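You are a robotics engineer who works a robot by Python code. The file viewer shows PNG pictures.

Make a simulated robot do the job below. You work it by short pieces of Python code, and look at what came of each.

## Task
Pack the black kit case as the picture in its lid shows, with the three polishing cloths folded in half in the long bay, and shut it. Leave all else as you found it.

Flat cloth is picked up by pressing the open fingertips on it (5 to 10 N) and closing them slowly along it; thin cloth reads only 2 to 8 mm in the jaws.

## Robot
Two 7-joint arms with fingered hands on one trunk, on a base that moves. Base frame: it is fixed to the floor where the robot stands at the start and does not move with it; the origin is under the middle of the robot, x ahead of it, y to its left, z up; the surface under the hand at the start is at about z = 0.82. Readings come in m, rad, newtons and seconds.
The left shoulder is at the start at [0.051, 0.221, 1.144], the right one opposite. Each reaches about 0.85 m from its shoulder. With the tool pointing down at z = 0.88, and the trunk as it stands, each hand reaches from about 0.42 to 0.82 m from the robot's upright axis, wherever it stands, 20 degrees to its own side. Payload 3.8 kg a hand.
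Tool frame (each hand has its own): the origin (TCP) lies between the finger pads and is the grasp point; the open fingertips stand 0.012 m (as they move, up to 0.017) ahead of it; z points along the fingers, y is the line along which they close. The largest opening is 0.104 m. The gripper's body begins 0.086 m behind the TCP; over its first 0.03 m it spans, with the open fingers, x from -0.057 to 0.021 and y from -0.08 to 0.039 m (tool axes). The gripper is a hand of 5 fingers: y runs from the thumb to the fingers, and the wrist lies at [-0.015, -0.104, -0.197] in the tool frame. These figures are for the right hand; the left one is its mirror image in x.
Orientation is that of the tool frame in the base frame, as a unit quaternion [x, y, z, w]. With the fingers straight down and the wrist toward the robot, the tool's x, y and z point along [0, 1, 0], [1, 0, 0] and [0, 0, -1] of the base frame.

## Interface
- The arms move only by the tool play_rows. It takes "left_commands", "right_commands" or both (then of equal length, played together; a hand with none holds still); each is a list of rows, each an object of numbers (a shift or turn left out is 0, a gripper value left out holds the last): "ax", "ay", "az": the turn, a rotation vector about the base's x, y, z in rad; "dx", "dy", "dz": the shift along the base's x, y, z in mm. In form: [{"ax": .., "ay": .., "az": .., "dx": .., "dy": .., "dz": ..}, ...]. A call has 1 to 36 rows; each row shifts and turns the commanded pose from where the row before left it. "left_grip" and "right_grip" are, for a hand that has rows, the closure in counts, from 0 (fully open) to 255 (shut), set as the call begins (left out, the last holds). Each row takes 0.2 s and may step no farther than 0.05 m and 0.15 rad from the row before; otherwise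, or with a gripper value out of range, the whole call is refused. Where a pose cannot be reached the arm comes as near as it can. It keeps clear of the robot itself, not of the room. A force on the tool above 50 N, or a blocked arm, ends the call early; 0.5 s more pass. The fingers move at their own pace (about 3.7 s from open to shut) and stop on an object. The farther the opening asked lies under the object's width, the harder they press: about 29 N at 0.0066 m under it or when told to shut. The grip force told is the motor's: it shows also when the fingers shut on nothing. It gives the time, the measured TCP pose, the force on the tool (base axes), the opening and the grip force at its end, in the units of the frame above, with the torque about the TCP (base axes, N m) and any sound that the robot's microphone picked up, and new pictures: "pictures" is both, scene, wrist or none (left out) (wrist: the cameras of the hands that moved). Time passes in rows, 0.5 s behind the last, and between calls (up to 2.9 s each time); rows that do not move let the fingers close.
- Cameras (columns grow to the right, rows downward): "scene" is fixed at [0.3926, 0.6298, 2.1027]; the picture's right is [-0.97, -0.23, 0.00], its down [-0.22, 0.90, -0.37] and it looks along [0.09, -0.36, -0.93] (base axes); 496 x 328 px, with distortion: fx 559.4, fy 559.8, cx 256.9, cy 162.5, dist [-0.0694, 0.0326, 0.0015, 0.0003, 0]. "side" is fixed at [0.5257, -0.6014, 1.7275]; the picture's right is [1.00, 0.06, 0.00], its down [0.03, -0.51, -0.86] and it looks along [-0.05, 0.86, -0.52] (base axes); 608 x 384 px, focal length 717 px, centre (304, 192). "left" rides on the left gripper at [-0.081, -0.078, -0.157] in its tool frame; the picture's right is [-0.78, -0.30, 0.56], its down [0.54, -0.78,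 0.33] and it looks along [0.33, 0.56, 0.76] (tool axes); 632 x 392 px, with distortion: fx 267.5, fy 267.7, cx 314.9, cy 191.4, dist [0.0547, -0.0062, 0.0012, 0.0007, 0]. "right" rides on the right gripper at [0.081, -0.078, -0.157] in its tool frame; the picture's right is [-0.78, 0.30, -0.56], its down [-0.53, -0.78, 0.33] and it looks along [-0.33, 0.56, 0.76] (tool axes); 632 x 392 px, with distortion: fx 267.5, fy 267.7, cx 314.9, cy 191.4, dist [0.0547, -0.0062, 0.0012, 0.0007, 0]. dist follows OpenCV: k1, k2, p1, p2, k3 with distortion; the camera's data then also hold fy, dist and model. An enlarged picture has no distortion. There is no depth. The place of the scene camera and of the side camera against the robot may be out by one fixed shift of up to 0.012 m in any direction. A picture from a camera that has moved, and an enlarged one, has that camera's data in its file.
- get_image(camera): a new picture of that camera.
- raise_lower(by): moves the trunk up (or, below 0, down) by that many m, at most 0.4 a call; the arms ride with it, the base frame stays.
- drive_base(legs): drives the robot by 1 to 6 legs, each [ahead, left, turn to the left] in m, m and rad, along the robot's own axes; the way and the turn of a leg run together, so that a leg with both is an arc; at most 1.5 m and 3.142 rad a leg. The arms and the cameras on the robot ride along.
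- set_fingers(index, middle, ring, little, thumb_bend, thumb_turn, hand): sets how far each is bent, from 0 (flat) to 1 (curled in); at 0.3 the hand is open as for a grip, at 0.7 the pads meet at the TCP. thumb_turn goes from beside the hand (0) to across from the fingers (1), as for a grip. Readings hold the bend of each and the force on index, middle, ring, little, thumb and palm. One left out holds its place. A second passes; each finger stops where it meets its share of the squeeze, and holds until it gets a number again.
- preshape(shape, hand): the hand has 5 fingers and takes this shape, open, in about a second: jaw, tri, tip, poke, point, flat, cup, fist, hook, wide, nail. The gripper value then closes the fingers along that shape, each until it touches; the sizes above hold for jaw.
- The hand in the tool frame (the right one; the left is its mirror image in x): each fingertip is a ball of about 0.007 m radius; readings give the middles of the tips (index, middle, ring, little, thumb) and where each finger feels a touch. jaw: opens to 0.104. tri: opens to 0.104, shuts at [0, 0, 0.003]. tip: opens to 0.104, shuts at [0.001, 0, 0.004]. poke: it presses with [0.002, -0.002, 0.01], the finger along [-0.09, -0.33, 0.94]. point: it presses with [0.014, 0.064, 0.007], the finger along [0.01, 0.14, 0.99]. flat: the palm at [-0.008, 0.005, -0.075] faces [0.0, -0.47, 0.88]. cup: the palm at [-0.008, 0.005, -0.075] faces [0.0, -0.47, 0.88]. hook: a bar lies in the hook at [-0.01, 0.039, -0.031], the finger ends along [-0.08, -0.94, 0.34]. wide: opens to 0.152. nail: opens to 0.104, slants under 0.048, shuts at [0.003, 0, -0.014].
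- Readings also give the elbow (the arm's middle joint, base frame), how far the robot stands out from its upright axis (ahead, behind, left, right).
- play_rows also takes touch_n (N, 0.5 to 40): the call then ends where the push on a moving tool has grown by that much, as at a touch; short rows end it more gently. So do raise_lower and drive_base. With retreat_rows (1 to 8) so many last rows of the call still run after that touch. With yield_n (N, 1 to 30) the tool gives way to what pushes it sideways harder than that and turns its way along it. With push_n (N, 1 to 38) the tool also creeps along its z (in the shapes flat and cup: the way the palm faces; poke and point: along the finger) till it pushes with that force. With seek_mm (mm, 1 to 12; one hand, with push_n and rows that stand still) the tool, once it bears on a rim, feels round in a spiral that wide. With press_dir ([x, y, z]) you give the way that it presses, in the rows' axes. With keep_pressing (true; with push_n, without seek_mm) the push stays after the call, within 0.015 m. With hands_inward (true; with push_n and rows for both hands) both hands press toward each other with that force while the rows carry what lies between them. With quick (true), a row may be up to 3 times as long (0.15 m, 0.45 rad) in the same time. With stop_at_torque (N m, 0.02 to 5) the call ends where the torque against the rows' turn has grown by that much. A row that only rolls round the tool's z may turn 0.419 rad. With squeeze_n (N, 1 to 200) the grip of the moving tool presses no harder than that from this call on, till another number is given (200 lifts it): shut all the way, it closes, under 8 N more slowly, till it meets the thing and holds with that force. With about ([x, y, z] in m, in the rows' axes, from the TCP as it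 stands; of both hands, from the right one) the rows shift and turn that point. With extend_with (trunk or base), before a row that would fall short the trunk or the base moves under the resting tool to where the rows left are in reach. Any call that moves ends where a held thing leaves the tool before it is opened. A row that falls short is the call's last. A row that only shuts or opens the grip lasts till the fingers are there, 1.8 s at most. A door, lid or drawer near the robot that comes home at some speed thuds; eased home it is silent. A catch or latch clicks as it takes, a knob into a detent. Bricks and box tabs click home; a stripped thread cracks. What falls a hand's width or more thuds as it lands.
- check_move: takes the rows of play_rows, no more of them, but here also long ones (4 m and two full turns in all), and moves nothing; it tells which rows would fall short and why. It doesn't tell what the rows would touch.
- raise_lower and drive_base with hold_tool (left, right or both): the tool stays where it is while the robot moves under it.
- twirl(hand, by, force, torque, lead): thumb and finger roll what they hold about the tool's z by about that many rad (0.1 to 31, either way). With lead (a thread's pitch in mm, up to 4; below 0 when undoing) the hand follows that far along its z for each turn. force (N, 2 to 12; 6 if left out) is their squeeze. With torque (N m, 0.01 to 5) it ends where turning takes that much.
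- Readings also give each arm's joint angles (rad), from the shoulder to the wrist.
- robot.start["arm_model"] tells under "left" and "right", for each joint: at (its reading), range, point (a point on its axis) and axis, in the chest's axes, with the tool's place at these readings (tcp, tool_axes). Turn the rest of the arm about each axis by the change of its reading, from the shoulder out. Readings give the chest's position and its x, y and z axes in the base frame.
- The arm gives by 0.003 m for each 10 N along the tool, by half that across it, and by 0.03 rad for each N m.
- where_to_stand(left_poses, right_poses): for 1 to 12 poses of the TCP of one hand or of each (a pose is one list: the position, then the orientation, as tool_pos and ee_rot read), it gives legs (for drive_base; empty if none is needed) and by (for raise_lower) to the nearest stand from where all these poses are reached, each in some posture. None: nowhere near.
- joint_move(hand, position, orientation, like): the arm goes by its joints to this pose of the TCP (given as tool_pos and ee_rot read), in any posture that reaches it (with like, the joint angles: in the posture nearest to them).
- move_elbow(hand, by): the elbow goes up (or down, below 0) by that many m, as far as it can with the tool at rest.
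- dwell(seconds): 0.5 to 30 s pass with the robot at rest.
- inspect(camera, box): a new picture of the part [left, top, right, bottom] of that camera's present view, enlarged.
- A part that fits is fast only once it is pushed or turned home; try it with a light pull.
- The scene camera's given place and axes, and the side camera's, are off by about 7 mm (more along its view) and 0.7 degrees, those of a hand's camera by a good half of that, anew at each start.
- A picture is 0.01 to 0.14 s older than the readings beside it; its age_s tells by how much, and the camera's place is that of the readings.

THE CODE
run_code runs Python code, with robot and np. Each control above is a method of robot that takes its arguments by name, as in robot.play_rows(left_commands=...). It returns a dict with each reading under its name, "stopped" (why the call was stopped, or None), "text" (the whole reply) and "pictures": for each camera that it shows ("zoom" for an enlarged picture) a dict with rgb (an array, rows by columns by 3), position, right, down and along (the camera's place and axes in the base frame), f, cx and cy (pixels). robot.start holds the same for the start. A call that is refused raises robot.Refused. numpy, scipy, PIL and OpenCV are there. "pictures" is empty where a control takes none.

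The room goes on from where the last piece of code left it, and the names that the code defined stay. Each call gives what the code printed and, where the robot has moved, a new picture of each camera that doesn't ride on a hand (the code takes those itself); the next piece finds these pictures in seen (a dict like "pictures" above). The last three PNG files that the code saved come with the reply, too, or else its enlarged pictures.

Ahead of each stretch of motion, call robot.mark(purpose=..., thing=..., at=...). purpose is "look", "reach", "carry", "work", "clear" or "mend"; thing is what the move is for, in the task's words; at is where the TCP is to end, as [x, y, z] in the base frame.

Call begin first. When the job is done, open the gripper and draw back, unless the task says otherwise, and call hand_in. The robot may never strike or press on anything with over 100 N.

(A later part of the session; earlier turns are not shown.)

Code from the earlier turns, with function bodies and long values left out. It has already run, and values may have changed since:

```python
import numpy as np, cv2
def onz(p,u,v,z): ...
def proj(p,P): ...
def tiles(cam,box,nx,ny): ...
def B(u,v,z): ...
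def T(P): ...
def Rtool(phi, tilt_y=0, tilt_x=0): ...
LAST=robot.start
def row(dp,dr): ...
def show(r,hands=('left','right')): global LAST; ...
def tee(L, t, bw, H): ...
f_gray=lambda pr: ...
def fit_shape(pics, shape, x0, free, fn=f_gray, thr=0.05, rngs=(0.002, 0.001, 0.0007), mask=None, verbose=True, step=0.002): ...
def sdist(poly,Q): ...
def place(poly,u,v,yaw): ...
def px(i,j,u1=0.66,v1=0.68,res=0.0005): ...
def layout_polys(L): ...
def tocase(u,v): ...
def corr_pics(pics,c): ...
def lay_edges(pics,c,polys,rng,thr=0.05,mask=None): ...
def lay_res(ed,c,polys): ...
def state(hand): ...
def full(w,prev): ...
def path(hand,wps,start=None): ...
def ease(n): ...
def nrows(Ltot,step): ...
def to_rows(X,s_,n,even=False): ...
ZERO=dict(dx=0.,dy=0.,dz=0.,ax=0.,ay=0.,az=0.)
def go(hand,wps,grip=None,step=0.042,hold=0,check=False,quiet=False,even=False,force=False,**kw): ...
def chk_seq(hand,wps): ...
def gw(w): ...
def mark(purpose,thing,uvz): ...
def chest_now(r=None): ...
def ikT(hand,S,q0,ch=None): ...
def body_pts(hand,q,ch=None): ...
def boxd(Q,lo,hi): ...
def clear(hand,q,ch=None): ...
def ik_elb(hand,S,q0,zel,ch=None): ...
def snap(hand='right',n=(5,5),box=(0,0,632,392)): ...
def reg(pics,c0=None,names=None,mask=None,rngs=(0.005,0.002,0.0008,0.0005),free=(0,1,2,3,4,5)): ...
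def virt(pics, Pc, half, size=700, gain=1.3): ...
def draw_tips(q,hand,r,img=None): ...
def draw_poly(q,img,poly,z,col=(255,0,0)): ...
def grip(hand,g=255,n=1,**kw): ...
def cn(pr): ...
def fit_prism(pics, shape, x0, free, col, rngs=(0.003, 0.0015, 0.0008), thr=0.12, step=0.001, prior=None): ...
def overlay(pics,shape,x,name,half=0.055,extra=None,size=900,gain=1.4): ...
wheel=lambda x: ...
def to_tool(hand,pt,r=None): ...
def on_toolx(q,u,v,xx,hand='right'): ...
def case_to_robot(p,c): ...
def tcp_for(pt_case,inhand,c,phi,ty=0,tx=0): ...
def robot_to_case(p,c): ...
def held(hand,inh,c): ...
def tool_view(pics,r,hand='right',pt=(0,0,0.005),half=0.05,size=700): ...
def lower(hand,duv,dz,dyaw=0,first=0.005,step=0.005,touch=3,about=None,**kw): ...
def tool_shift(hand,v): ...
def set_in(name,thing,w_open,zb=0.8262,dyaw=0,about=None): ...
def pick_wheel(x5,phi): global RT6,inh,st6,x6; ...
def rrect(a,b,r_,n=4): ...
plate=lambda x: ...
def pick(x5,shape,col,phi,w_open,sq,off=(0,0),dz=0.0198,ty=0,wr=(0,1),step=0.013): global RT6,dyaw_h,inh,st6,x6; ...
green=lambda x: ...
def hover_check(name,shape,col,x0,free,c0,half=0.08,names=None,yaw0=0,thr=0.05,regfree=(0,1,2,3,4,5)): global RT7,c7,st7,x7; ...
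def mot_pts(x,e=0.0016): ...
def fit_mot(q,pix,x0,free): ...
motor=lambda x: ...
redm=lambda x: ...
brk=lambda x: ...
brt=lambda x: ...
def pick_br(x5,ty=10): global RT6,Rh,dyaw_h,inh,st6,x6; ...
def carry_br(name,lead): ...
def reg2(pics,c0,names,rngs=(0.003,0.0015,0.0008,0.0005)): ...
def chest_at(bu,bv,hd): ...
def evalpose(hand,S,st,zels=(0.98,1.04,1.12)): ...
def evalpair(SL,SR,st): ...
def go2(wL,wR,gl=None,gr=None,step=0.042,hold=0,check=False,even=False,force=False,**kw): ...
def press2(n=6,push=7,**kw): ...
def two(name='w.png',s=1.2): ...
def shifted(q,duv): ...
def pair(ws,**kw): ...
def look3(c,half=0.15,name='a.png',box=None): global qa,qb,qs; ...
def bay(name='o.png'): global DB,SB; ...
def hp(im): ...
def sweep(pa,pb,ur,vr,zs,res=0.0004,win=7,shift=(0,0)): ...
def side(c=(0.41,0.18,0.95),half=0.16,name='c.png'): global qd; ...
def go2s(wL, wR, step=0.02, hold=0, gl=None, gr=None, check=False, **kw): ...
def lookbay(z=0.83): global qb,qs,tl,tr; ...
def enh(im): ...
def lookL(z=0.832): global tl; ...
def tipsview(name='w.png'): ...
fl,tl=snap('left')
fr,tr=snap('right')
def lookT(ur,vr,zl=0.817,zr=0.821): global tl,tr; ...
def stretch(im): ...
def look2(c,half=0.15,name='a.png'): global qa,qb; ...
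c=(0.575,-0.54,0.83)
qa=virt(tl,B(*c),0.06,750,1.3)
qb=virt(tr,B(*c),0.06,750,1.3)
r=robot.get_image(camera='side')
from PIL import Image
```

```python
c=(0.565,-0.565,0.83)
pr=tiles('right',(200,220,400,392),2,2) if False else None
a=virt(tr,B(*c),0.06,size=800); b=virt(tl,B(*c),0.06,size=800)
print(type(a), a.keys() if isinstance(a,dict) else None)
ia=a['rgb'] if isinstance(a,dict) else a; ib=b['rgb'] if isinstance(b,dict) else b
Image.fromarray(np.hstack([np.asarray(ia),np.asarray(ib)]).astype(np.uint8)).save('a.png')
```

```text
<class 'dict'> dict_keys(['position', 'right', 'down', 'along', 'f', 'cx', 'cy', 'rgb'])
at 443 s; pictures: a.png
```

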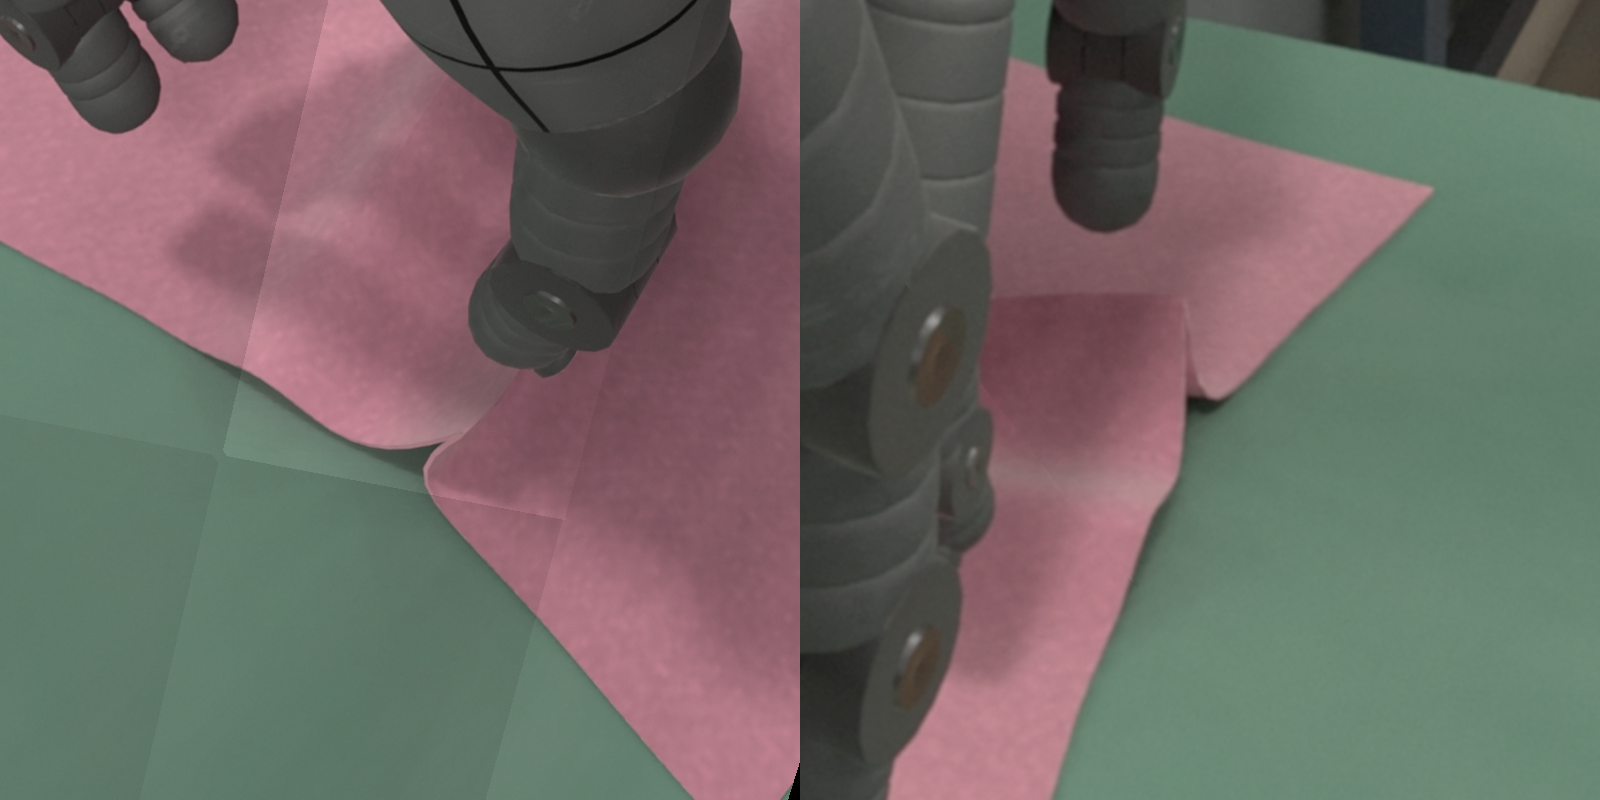

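```python
for name,(x,y) in dict(crest=(385,297),rfoot=(415,400),lbend=(378,470),lfoot=(352,515),corner=(634,187)).items():
    out=[]
    for z in (0.822,0.826,0.83,0.835,0.84,0.845,0.85):
        P=onz(b,x,y,z)
        Pb=P
        try:
            t=T(P); q=proj(a,P)
        except Exception as e:
            print(e); break
        out.append((z,np.round(t[:2],3).tolist(),np.round(q).tolist()))
    print(name); [print('  ',o) for o in out]
for (x,y) in [(428,478),(330,425),(400,447),(190,348)]:
    print((x,y),[np.round(T(onz(a,x,y,z)),3).tolist() for z in (0.822,0.83)])
```

```text
Traceback (most recent call last):
  File "code147", line 10, in <module>
    out.append((z,np.round(t[:2],3).tolist(),np.round(q).tolist()))
                                             ~~~~~~~~^^^
ValueError: setting an array element with a sequence. The requested array has an inhomogeneous shape after 1 dimensions. The detected shape was (2,) + inhomogeneous part.
at 443 s; pictures: none, as the robot has not moved
```

```python
print(proj(a,B(0.56,-0.57,0.83)), onz(b,385,297,0.84))
for name,(x,y) in dict(crest=(385,297),rfoot=(415,400),lbend=(378,470),lfoot=(352,515),corner=(634,187)).items():
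    print(name)
    for z in (0.822,0.826,0.83,0.835,0.84,0.845,0.85):
        P=onz(b,x,y,z); q=proj(a,P)[0]
        print('  ',z,np.round(T(P)[:2],3),np.round(q))
for (x,y) in [(428,478),(330,425),(400,447),(190,348)]:
    print((x,y),[np.round(T(onz(a,x,y,z)),3).tolist() for z in (0.822,0.83)])
```

```text
(array([405.67412608, 442.81357369]), np.float64(0.20236878560369828)) [ 0.67883764 -0.44409947  0.84      ]
crest
   0.822 [ 0.58  -0.597] [625. 467.]
   0.826 [ 0.578 -0.592] [596. 448.]
   0.83 [ 0.576 -0.587] [566. 429.]
   0.835 [ 0.574 -0.581] [527. 404.]
   0.84 [ 0.572 -0.576] [487. 378.]
   0.845 [ 0.569 -0.57 ] [445. 351.]
   0.85 [ 0.567 -0.564] [401. 322.]
rfoot
   0.822 [ 0.566 -0.575] [455. 451.]
   0.826 [ 0.565 -0.57 ] [426. 432.]
   0.83 [ 0.563 -0.566] [396. 413.]
   0.835 [ 0.561 -0.56 ] [357. 388.]
   0.84 [ 0.559 -0.555] [317. 362.]
   0.845 [ 0.556 -0.549] [275. 335.]
   0.85 [ 0.554 -0.544] [232. 307.]
lbend
   0.822 [ 0.566 -0.557] [364. 393.]
   0.826 [ 0.564 -0.553] [336. 374.]
   0.83 [ 0.562 -0.549] [306. 355.]
   0.835 [ 0.56  -0.544] [268. 331.]
   0.84 [ 0.558 -0.539] [229. 305.]
   0.845 [ 0.556 -0.533] [188. 279.]
   0.85 [ 0.553 -0.528] [145. 251.]
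lfoot
   0.822 [ 0.565 -0.547] [311. 357.]
   0.826 [ 0.564 -0.543] [283. 338.]
   0.83 [ 0.562 -0.539] [254. 320.]
   0.835 [ 0.56  -0.534] [216. 295.]
   0.84 [ 0.558 -0.529] [177. 270.]
   0.845 [ 0.555 -0.524] [136. 244.]
   0.85 [ 0.553 -0.519] [ 94. 217.]
corner
   0.822 [ 0.553 -0.64 ] [774. 793.]
   0.826 [ 0.551 -0.635] [741. 772.]
   0.83 [ 0.55 -0.63] [708. 751.]
   0.835 [ 0.548 -0.623] [665. 723.]
   0.84 [ 0.546 -0.616] [621. 695.]
   0.845 [ 0.544 -0.61 ] [574. 665.]
   0.85 [ 0.542 -0.603] [526. 634.]
(428, 478) [[0.56, -0.574, 0.822], [0.558, -0.576, 0.83]]
(330, 425) [[0.558, -0.557, 0.822], [0.555, -0.559, 0.83]]
(400, 447) [[0.562, -0.568, 0.822], [0.559, -0.57, 0.83]]
(190, 348) [[0.555, -0.531, 0.822], [0.552, -0.534, 0.83]]
at 443 s; pictures: none, as the robot has not moved
```

```python
r=LAST if isinstance(LAST,dict) else None
print(type(LAST), list(LAST.keys())[:40])
rr=robot.get_image(camera='right')
print(rr['text'][:2500])
```

```text
<class 'dict'> ['stopped', 'text', 'time', 'left_tool_pos', 'left_ee_rot', 'left_contact_force', 'left_ft_torque', 'left_gripper_width', 'left_grip_force', 'left_shape', 'left_bend', 'left_finger forces', 'left_fingertips', 'left_joint angles', 'left_elbow', 'right_tool_pos', 'right_ee_rot', 'right_contact_force', 'right_ft_torque', 'right_gripper_width', 'right_grip_force', 'right_shape', 'right_bend', 'right_finger forces', 'right_fingertips', 'right_joint angles', 'right_elbow', "right joints allow a turn about the tool's z of", 'trunk travel left (down, up)', 'robot x, y, heading', 'stands out', 'chest position', 'chest axes', 'pictures']
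taken
at 443 s; pictures: none, as the robot has not moved
```

```python
print(LAST['text'][:3000])
print(LAST['right_fingertips'],LAST['right_bend'])
def tipsB(hand,r=None):
    r=r or LAST
    from scipy.spatial.transform import Rotation as Ro
    Rm=Ro.from_quat(r[hand+'_ee_rot']).as_matrix(); p=np.array(r[hand+'_tool_pos'])
    ft=np.array(r[hand+'_fingertips']).reshape(-1,3)
    if np.abs(ft).max()<0.3: ft=p+ft@Rm.T
    return np.round([T(q) for q in ft],4)
print(tipsB('right'))
for tx in (3,-3):
    Rm=Rtool(90,0,tx)
    Rm=Rm.as_matrix() if hasattr(Rm,'as_matrix') else Rm
    print(tx,np.round(Rm@np.array([0,-0.04,0]),4))
```

```text
time: 442.8
left_tool_pos: [0.5767, -0.2137, 0.9597]
left_ee_rot: [0.995, 0.104, 0.002, 0.0]
left_contact_force: [0.0, -0.1, 0.1]
left_ft_torque: [0.02, -0.01, 0.01]
left_gripper_width: 0.0588
left_grip_force: 0.0
left_shape: jaw
left_bend: [0.47, 0.47, 0.47, 0.47, 0.49, 1.0]
left_finger forces: [0.1, 0.1, 0.0, 0.0, 0.0, 0.1]
left_fingertips: [[-0.007, 0.0366, 0.0044], [0.012, 0.0366, 0.0044], [0.0272, 0.0374, 0.0008], [0.0416, 0.0401, -0.0118], [0.0003, -0.0377, 0.0027]]
left_joint angles: [1.88, 0.613, -1.232, 1.401, 1.909, -1.393, -0.625]
left_elbow: [0.3151, 0.0691, 1.047]
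right_tool_pos: [0.6759, -0.4109, 0.8577]
right_ee_rot: [-0.107, 0.994, -0.003, -0.002]
right_contact_force: [0.5, 0.1, -0.2]
right_ft_torque: [0.0, 0.1, 0.05]
right_gripper_width: 0.0552
right_grip_force: 0.0
right_shape: jaw
right_bend: [0.49, 0.49, 0.49, 0.49, 0.49, 1.0]
right_finger forces: [0.0, 0.1, 0.0, 0.1, 0.1, 0.1]
right_fingertips: [[0.0055, 0.0346, 0.0046], [-0.0108, 0.0348, 0.0035], [-0.0274, 0.0351, -0.0001], [-0.0425, 0.0372, -0.0121], [0.0003, -0.0356, 0.003]]
right_joint angles: [1.829, 0.367, -1.361, 0.644, 2.03, -1.574, -1.407]
right_elbow: [0.3951, -0.5921, 1.029]
right joints allow a turn about the tool's z of: [3.491, 0.0]
trunk travel left (down, up): [-0.125, 0.332]
robot x, y, heading: [-0.0024, -0.3275, 0.079]
stands out: [0.74, 0.38, 0.44, 0.36]
chest position: [0.0517, -0.3193, 1.0427]
chest axes: [[0.956, 0.0758, -0.2833], [-0.0791, 0.9969, 0.0], [0.2824, 0.0224, 0.959]]
[[0.0055, 0.0346, 0.0046], [-0.0108, 0.0348, 0.0035], [-0.0274, 0.0351, -0.0001], [-0.0425, 0.0372, -0.0121], [0.0003, -0.0356, 0.003]] [0.49, 0.49, 0.49, 0.49, 0.49, 1.0]
[[ 0.57   -0.5079  0.8529]
 [ 0.5863 -0.5076  0.854 ]
 [ 0.6029 -0.5072  0.8575]
 [ 0.6181 -0.505   0.8694]
 [ 0.5756 -0.5781  0.8549]]
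3 [ 0.0083 -0.0391  0.0021]
-3 [ 0.0083 -0.0391 -0.0021]
at 443 s; pictures: none, as the robot has not moved
```

```python
mark('mend','pink polishing cloth',(0.580,-0.553,0.83))
r=go('right',[(0.579,-0.552,0.852,90,0,1),(0.580,-0.553,0.843,90,0,1.5),(0.580,-0.553,0.835,90,0,1.5)],grip=gw(0.068),step=0.008,squeeze_n=14)
print(tipsB('right',r))
tr=snap('right'); tl=snap('left')
def near(c=(0.57,-0.56,0.83),half=0.07,name='a.png'):
    global a,b
    a=virt(tr,B(*c),half,size=800); b=virt(tl,B(*c),half,size=800)
    Image.fromarray(np.hstack([a['rgb'],b['rgb']]).astype(np.uint8)).save(name)
near()
```

```text
t 444.2 stopped None base [-0.0024, -0.3275, 0.079]
right uvz [ 0.5798 -0.5525  0.835 ] phi 90.3 zax [-0.   -0.03 -1.  ] F [0.2, 0.1, 0.1] w 0.068 gf 0.1 elb [ 0.27 -0.65  1.02] q [ 1.8   0.34 -1.36  0.57  2.   -1.57 -1.46] ff [0.1, 0.0, 0.1, 0.0, 0.0, 0.0]
extra {"right joints allow a turn about the tool's z of": [3.491, 0.0]}
[[ 0.5739 -0.5113  0.8301]
 [ 0.5909 -0.5118  0.8301]
 [ 0.6076 -0.5107  0.8325]
 [ 0.6222 -0.5075  0.8468]
 [ 0.5798 -0.595   0.8329]]
Traceback (most recent call last):
  File "code151", line 9, in <module>
    near()
    ~~~~^^
  File "code151", line 7, in near
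    a=virt(tr,B(*c),half,size=800); b=virt(tl,B(*c),half,size=800)
  File "code22", line 10, in virt
    uv,zz=proj(p,P); h,w=p['rgb'].shape[:2]; m=np.minimum(np.minimum(uv[...,0],w-1-uv[...,0]),np.minimum(uv[...,1],h-1-uv[...,1]))
          ~~~~^^^^^
  File "code3", line 14, in proj
    P=np.asarray(P,float); q=P-p['position']
                               ~^^^^^^^^^^^^
TypeError: list indices must be integers or slices, not str
at 444 s; pictures: scene, side, 4265_zoom.png, 4266_zoom.png, 4267_zoom.png
```

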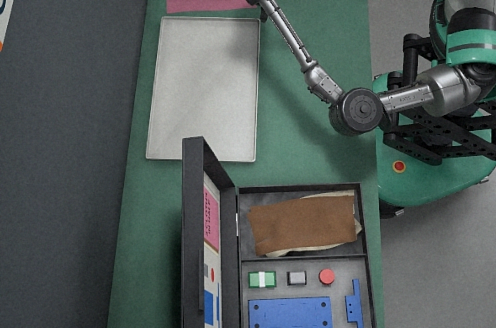

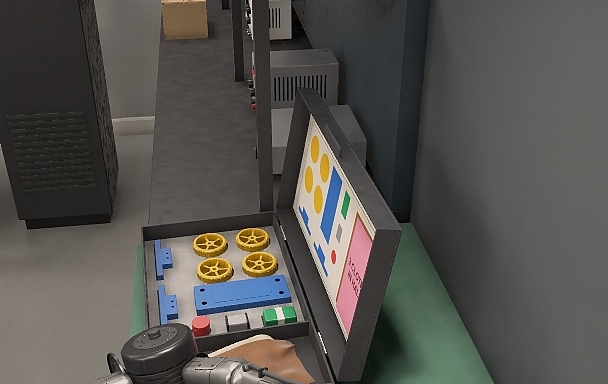

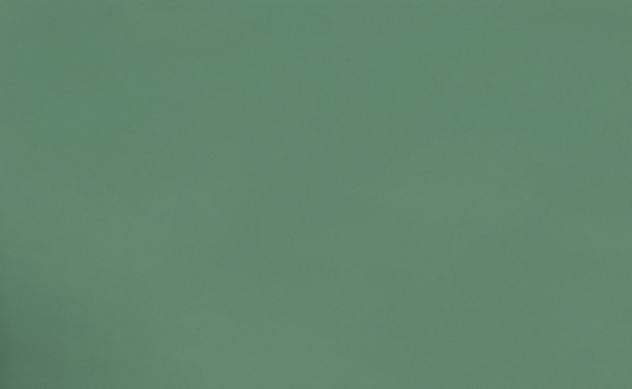

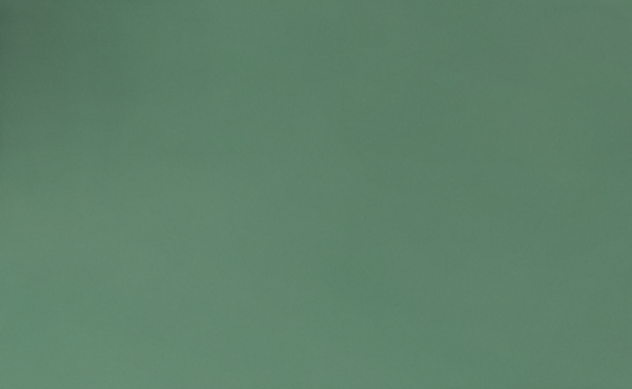

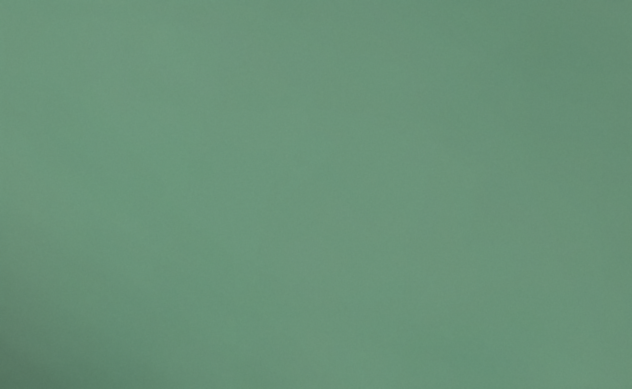

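```python
print(type(tr),len(tr),[type(x) for x in tr])
def flat(x):
    if isinstance(x,dict): return [x]
    o=[]
    for y in x: o+=flat(y)
    return o
def near(c=(0.57,-0.56,0.83),half=0.07,name='a.png',new=True):
    global a,b,tr,tl
    if new: tr=flat(snap('right')); tl=flat(snap('left'))
    a=virt(tr,B(*c),half,size=800); b=virt(tl,B(*c),half,size=800)
    Image.fromarray(np.hstack([a['rgb'],b['rgb']]).astype(np.uint8)).save(name)
near()
```

```text
<class 'tuple'> 2 [<class 'dict'>, <class 'list'>]
at 444 s; pictures: a.png
```

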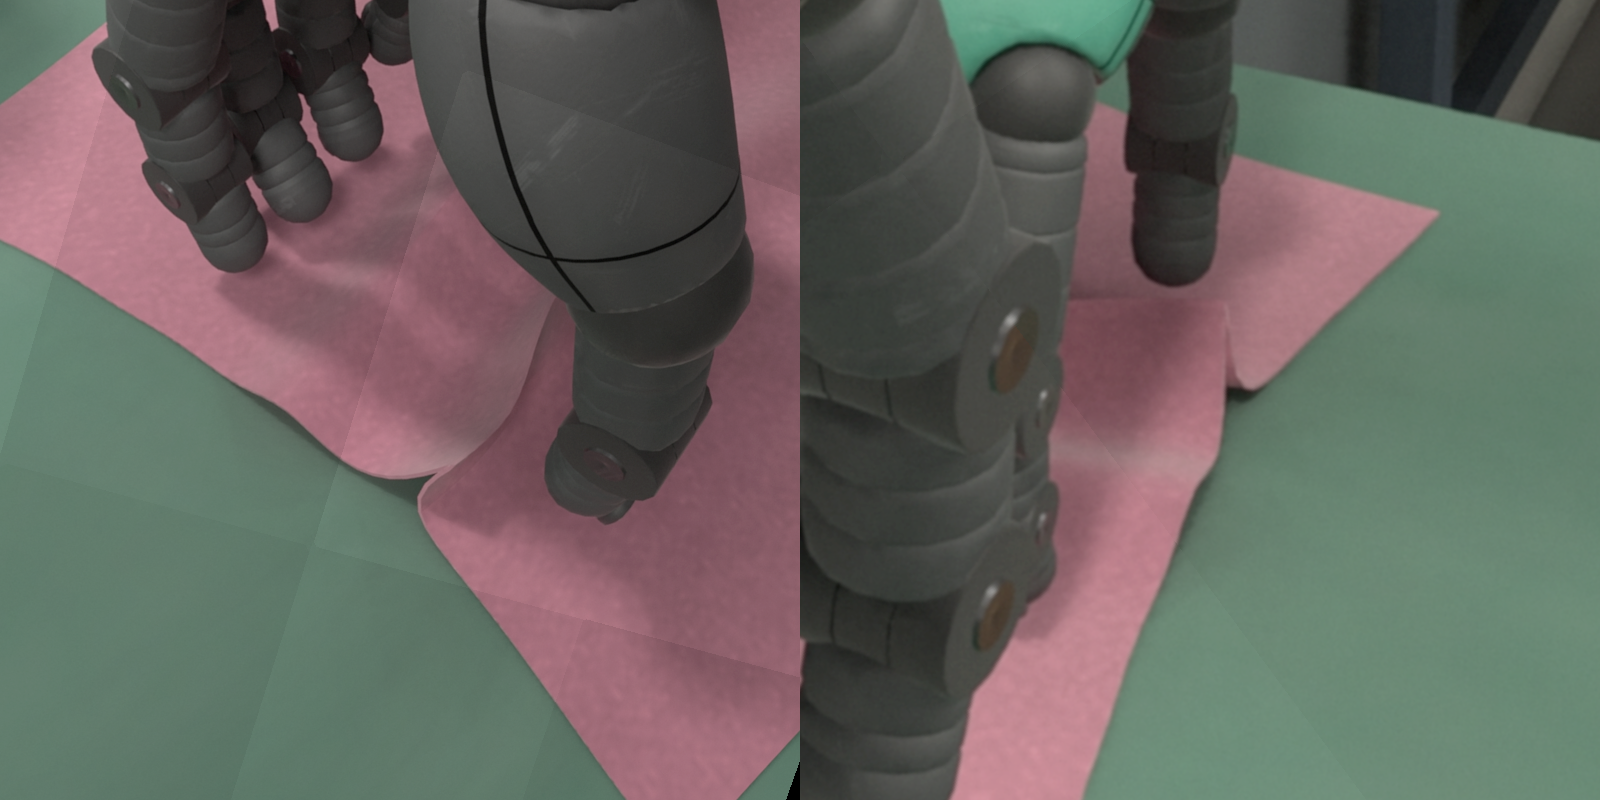

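```python
mark('reach','pink polishing cloth',(0.580,-0.553,0.828))
r=robot.play_rows(right_commands=[row(np.array([0,0,-0.003]),np.zeros(3))]*4,touch_n=3); show(r,('right',))
r=robot.play_rows(right_commands=[ZERO]*3,push_n=5.5); show(r,('right',)); print(tipsB('right',r))
r=robot.play_rows(right_commands=[ZERO]*9,right_grip=gw(0.026),push_n=5.5); show(r,('right',)); print(tipsB('right',r))
near()
```

```text
t 445.6 stopped stopped in row 4 (right hand): the force on the tool changed by as much as was asked; the commanded pose now lies on the row's line, as far along as the tool got base [-0.0024, -0.3275, 0.079]
right uvz [ 0.58   -0.5525  0.8291] phi 90.3 zax [-0.   -0.02 -1.  ] F [0.7, -0.6, 1.1] w 0.0682 gf 0.1 elb [ 0.27 -0.65  1.02] q [ 1.79  0.34 -1.36  0.57  2.   -1.56 -1.47] ff [0.0, 0.0, 0.1, 0.0, 0.1, 0.0]
extra {"right joints allow a turn about the tool's z of": [3.491, 0.0], 'stopped in row 4 (right hand)': "the force on the tool changed by as much as was asked; the commanded pose now lies on the row's line, as far along as the tool got"}
t 446.3 stopped None base [-0.0024, -0.3275, 0.079]
right uvz [ 0.5798 -0.5522  0.8286] phi 90.2 zax [-0.   -0.02 -1.  ] F [0.1, -0.8, 5.6] w 0.068 gf 0.1 elb [ 0.27 -0.65  1.02] q [ 1.79  0.34 -1.36  0.57  2.   -1.56 -1.47] ff [0.1, 0.1, 0.0, 0.0, 0.1, 0.1]
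extra {'left_mean force': [0.07, -0.24, 0.47], 'right_mean force': [0.88, -0.35, 3.1], "right joints allow a turn about the tool's z of": [3.491, 0.0]}
[[ 0.5739 -0.5109  0.8238]
 [ 0.5909 -0.5115  0.8239]
 [ 0.6076 -0.5105  0.8263]
 [ 0.6223 -0.5073  0.8406]
 [ 0.5797 -0.5947  0.8263]]
t 449.4 stopped None base [-0.0024, -0.3275, 0.079]
right uvz [ 0.5799 -0.5525  0.828 ] phi 90.2 zax [ 0.   -0.02 -1.  ] F [-0.7, 0.3, 5.7] w 0.0168 gf 0.7 elb [ 0.27 -0.65  1.02] q [ 1.78  0.34 -1.35  0.57  1.99 -1.56 -1.47] ff [0.0, 0.0, 0.0, 0.1, 0.0, 0.1]
extra {'left_mean force': [0.21, -0.12, 0.42], 'right_mean force': [0.47, 1.41, 5.14], "right joints allow a turn about the tool's z of": [3.491, 0.0]}
[[ 0.5737 -0.5389  0.8243]
 [ 0.5899 -0.5387  0.8241]
 [ 0.6076 -0.5424  0.8267]
 [ 0.6222 -0.5405  0.8397]
 [ 0.5798 -0.5675  0.8266]]
at 449 s; pictures: scene, side, a.png
```

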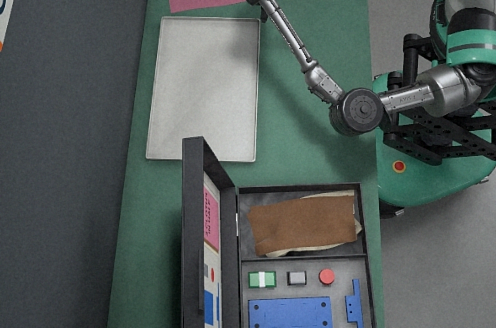

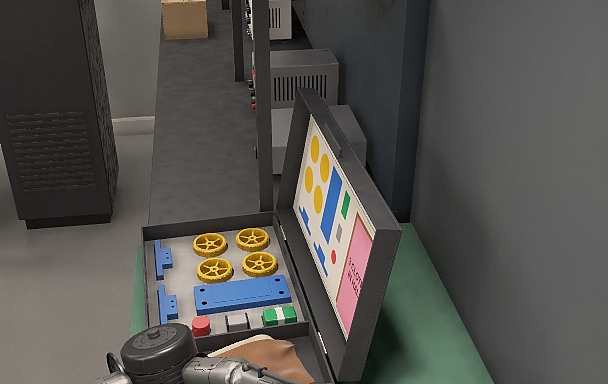

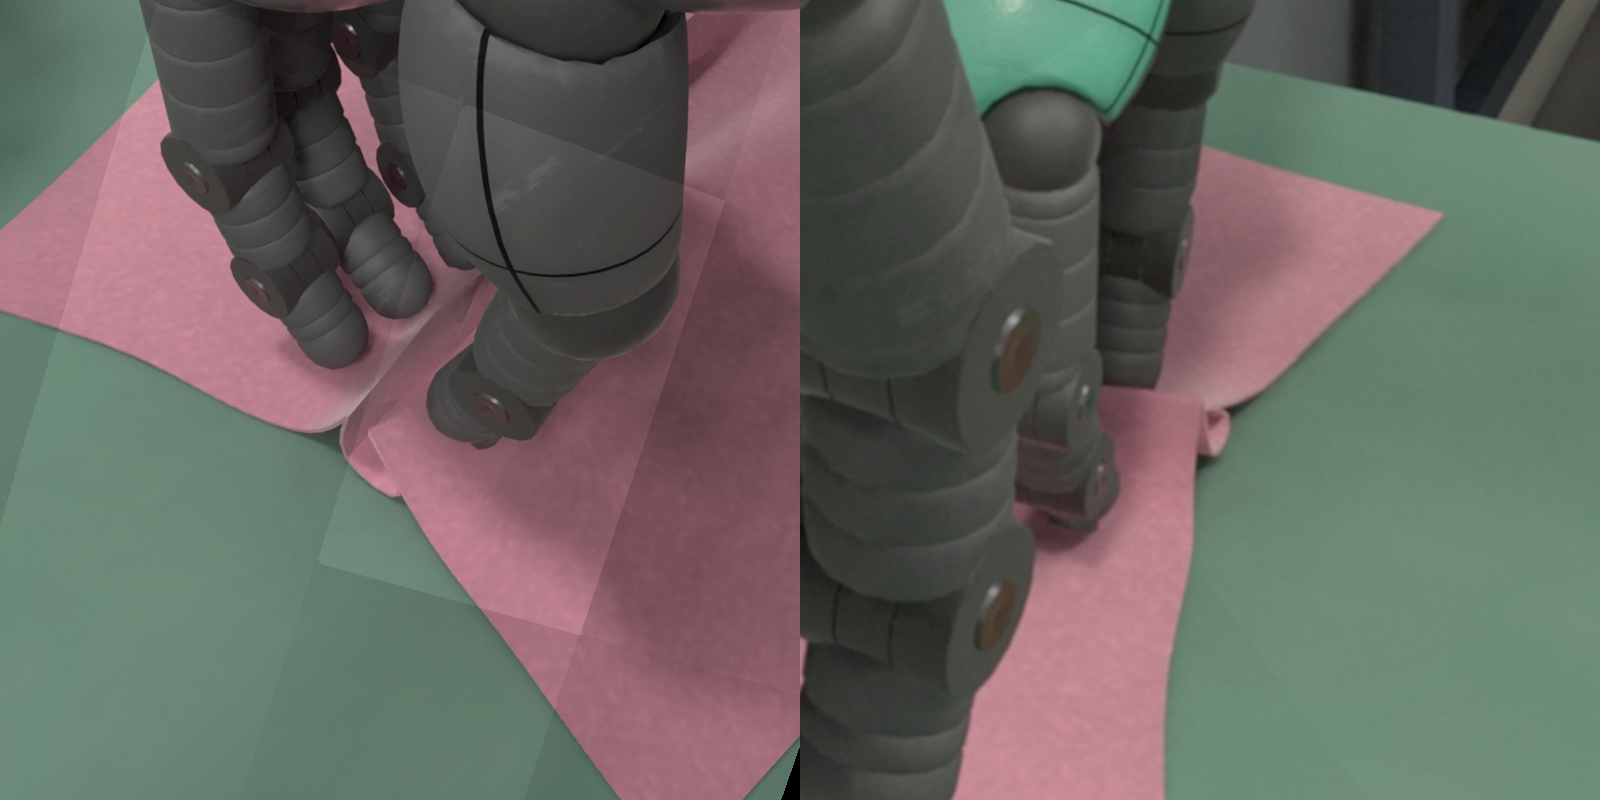

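```python
tr=flat(tr)+flat(tiles('right',(300,230,420,320),2,2)) if False else tr
near(c=(0.562,-0.556,0.826),half=0.03,new=False)
lookT((0.48,0.70),(-0.68,-0.42))
```

```text
at 449 s; pictures: b.png
```

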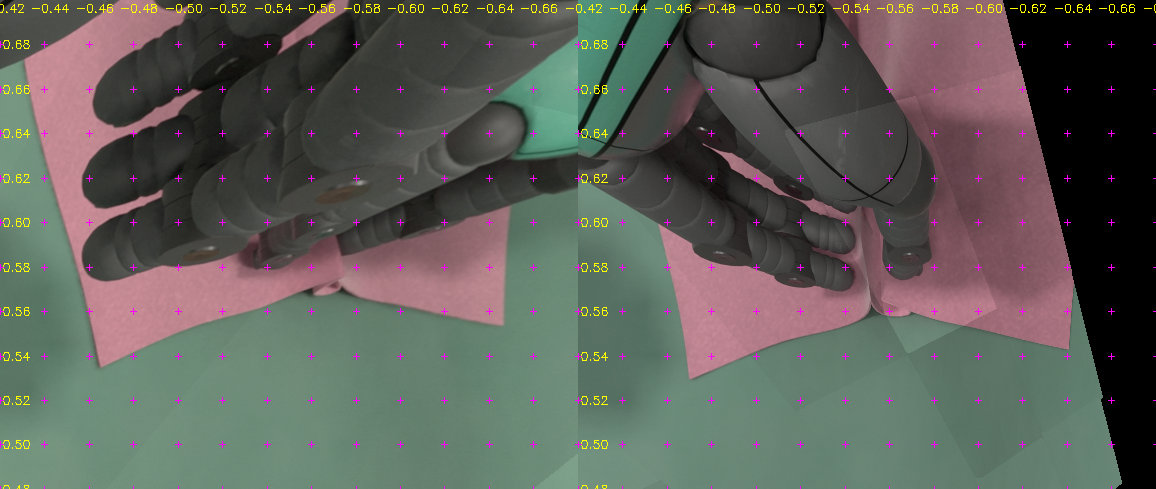

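View /tmp/a.png

```text
The path /tmp/a.png does not exist. Please provide a valid path.
```

```python
near(c=(0.565,-0.556,0.826),half=0.03,new=True)
```

```text
at 449 s; pictures: a.png
```

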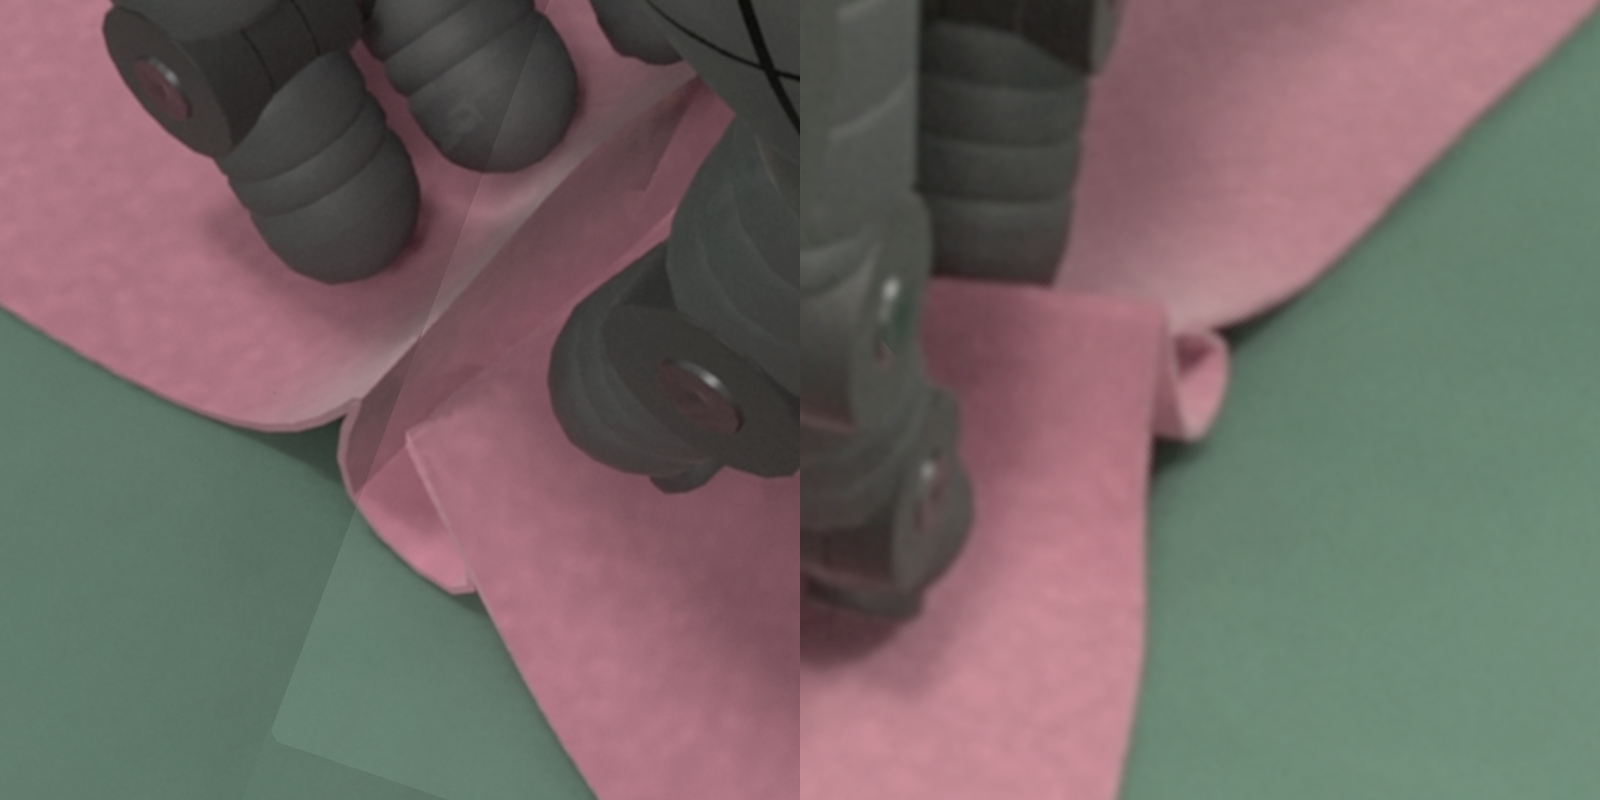

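```python
ax=B(1,0,0)-B(0,0,0)
R0=Rtool(90,0,1.5); R1=Rtool(90,0,-3)
from scipy.spatial.transform import Rotation as Ro
m=lambda R:(R.as_matrix() if hasattr(R,'as_matrix') else R)
rv=Ro.from_matrix(m(R1)@m(R0).T).as_rotvec()
r=robot.play_rows(right_commands=[row(np.zeros(3),rv/2)]*2+[ZERO],push_n=6); show(r,('right',)); print(tipsB('right',r))
r=robot.play_rows(right_commands=[ZERO]*7,right_grip=255,push_n=6,squeeze_n=14); show(r,('right',)); print(tipsB('right',r))
near(c=(0.565,-0.556,0.826),half=0.04,new=True)
```

```text
t 450.3 stopped None base [-0.0024, -0.3275, 0.079]
right uvz [ 0.5796 -0.5537  0.8285] phi 90.2 zax [-0.    0.05 -1.  ] F [0.7, -0.9, 8.5] w 0.0172 gf 0.6 elb [ 0.27 -0.65  1.01] q [ 1.77  0.33 -1.31  0.51  2.03 -1.58 -1.52] ff [0.0, 0.1, 0.0, 0.1, 0.0, 0.0]
extra {"right joints allow a turn about the tool's z of": [3.491, 0.0]}
[[ 0.5742 -0.5372  0.8252]
 [ 0.5896 -0.5396  0.8256]
 [ 0.6073 -0.5435  0.8278]
 [ 0.6221 -0.5425  0.8408]
 [ 0.5796 -0.5685  0.826 ]]
t 452.4 stopped None base [-0.0024, -0.3275, 0.079]
right uvz [ 0.5798 -0.5519  0.8275] phi 90.4 zax [-0.    0.06 -1.  ] F [1.3, 1.1, 5.7] w 0.0052 gf 14.2 elb [ 0.27 -0.65  1.01] q [ 1.77  0.33 -1.31  0.52  2.03 -1.58 -1.52] ff [0.0, 0.0, 0.0, 0.0, 0.0, 0.0]
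extra {'left_mean force': [0.09, -0.06, 0.29], 'right_mean force': [0.77, 0.1, 5.22], "right joints allow a turn about the tool's z of": [3.491, 0.0]}
[[ 0.5729 -0.5421  0.8241]
 [ 0.5903 -0.5439  0.8241]
 [ 0.6077 -0.546   0.8267]
 [ 0.6229 -0.5454  0.8407]
 [ 0.5793 -0.5576  0.8264]]
at 453 s; pictures: scene, side, a.png
```

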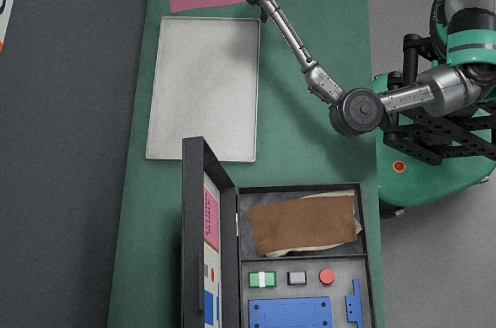

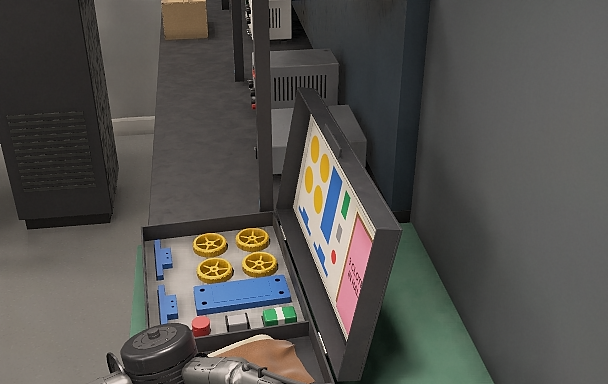

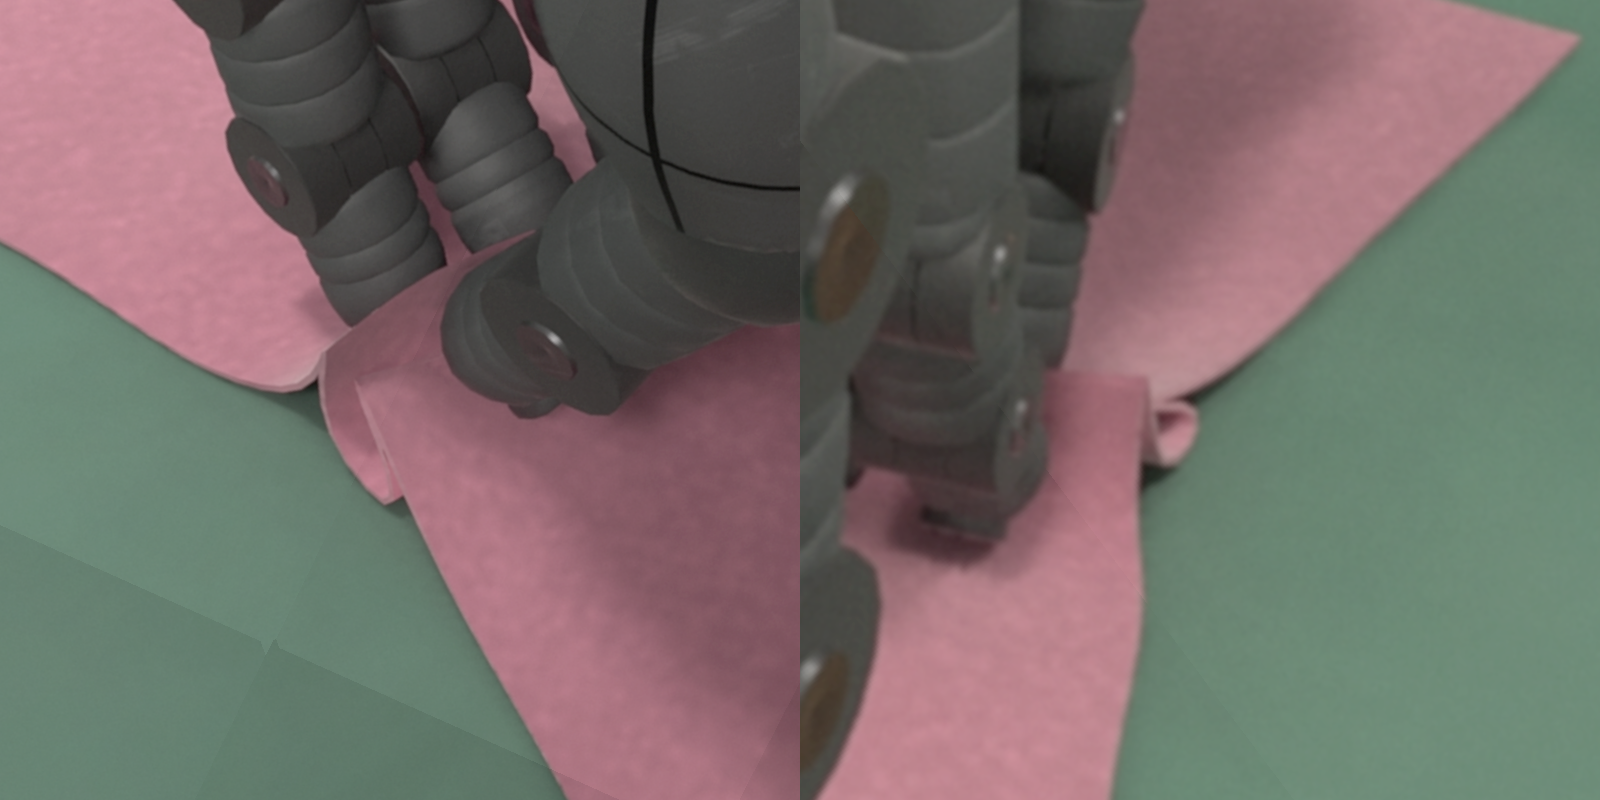

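```python
st=(-0.07,-0.315,-7.5)
for u0,v0 in [(0.32,-0.53),(0.32,-0.50),(0.30,-0.51),(0.34,-0.50)]:
    print(u0,v0)
    try:
        print(evalpair((u0+0.197,v0,0.83,-90,0,0),(u0,v0,0.872,90,0,0),st))
        print(evalpair((u0+0.202,v0,0.96,-90,10,0),(u0,v0,0.96,90,0,0),st))
    except Exception as e: print('err',e)
```

```text
0.32 -0.53
((0.46, 0.39, 0.06, 0.273), ((np.float64(0.45702397225680913), array([ 1.91439813,  0.05559397, -1.66773671,  0.96079578,  2.04800023,
       -0.98412066, -0.66513757]), array([ 0.33810091, -0.15967028,  1.03999932])), (np.float64(0.3935108722725871), array([ 1.96515926,  1.26624324, -1.55414129,  2.11975913,  2.15366055,
       -1.23060052, -0.91067353]), array([ 0.0712985 , -0.82954507,  1.04      ]))))
((0.48, 0.48, 0.053, 0.287), ((np.float64(0.4809093774749294), array([ 2.1957169 ,  0.07947938, -1.69951143,  1.03913234,  2.09738718,
       -1.01265953, -0.59455881]), array([ 0.32477719, -0.15077309,  1.11999866])), (np.float64(0.4753375743057422), array([ 1.87143566,  1.18733478, -1.18459882,  2.03793243,  2.21591865,
       -1.45610536, -0.76088086]), array([ 0.09176792, -0.82299084,  1.03999997]))))
0.32 -0.5
((0.57, 0.37, 0.06, 0.25), ((np.float64(0.5697728644230337), array([ 1.91342462,  0.16834286, -1.65757946,  1.08752623,  2.02363551,
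       -0.98000573, -0.64805369]), array([ 0.34200731, -0.12686357,  1.03999986])), (np.float64(0.36942441290201655), array([ 1.9462732 ,  1.19704334, -1.53217593,  2.14384559,  2.11754081,
       -1.18739917, -0.8221065 ]), array([ 0.09071423, -0.82336807,  1.04      ]))))
((0.59, 0.45, 0.053, 0.267), ((np.float64(0.5904118278182839), array([ 2.19573465,  0.18898183, -1.68703905,  1.15813762,  2.0726643 ,
       -1.01195249, -0.58105522]), array([ 0.32779243, -0.11884428,  1.11999933])), (np.float64(0.45191892022235125), array([ 1.86935558,  1.11702945, -1.17859093,  2.06135108,  2.18250052,
       -1.41745634, -0.67927204]), array([ 0.11085852, -0.815329  ,  1.03999989]))))
0.3 -0.51
((0.58, 0.3, 0.06, 0.248), ((np.float64(0.5807147610871616), array([ 1.91266546,  0.17928476, -1.64965585,  1.17135162,  1.97122898,
       -0.95556739, -0.56419085]), array([ 0.34218816, -0.12367754,  1.04      ])), (np.float64(0.3011738689084833), array([ 1.96602379,  1.2774565 , -1.54691675,  2.21209613,  2.13161936,
       -1.19205927, -0.83409421]), array([ 0.0681058 , -0.83042055,  1.04      ]))))
((0.6, 0.39, 0.053, 0.266), ((np.float64(0.5964365450510976), array([ 2.19330751,  0.19500655, -1.66109931,  1.2310651 ,  2.01614762,
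       -1.00142429, -0.49810661]), array([ 0.32784887, -0.11715585,  1.12      ])), (np.float64(0.38587597557577347), array([ 1.86738792,  1.19508708, -1.16430968,  2.12739402,  2.21552266,
       -1.41785072, -0.68671762]), array([ 0.08944791, -0.82381782,  1.03999994]))))
0.34 -0.5
((0.51, 0.45, 0.06, 0.261), ((np.float64(0.5129007710504205), array([ 1.91480836,  0.11147077, -1.6723934 ,  0.94891735,  2.08691726,
       -1.01037732, -0.73963701]), array([ 0.34050252, -0.14343953,  1.03999997])), (np.float64(0.4469690334640415), array([ 1.93772212,  1.14262639, -1.52890627,  2.06630097,  2.11857648,
       -1.19854302, -0.84416493]), array([ 0.10564377, -0.81757621,  1.04      ]))))
((0.54, 0.53, 0.053, 0.275), ((np.float64(0.54093297179521), array([ 2.19813235,  0.13950297, -1.72177563,  1.0363117 ,  2.1432921 ,
       -1.02660423, -0.67070129]), array([ 0.32689544, -0.1331989 ,  1.12      ])), (np.float64(0.5275126314831633), array([ 1.8710027 ,  1.06481938, -1.19156232,  1.98575737,  2.16388305,
       -1.43101425, -0.70288492]), array([ 0.12480806, -0.80870934,  1.04      ]))))
at 453 s; pictures: none, as the robot has not moved
```

```python
mark('carry','pink polishing cloth',(0.325,-0.525,0.872))
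r=go('right',[(0.578,-0.552,0.836,90,0,-2),(0.565,-0.551,0.852,90,0,0),(0.53,-0.548,0.866,90,0,0),(0.45,-0.54,0.872,90,0,0),(0.36,-0.529,0.872,90,0,0),(0.325,-0.525,0.872,90,0,0)],step=0.022)
lookT((0.25,0.65),(-0.70,-0.36))
two('w.png')
```

```text
t 456.0 stopped None base [-0.0024, -0.3275, 0.079]
right uvz [ 0.3248 -0.5256  0.8689] phi 89.7 zax [ 0. -0. -1.] F [0.8, 0.1, 0.1] w 0.005 gf 14.1 elb [ 0.08 -0.83  1.02] q [ 1.65  1.23 -1.23  2.12  2.06 -1.29 -0.86] ff [0.1, 0.0, 0.1, 0.0, 0.1, 0.0]
extra {"right joints allow a turn about the tool's z of": [1.047, -2.618]}
at 456 s; pictures: scene, side, b.png, w.png
```

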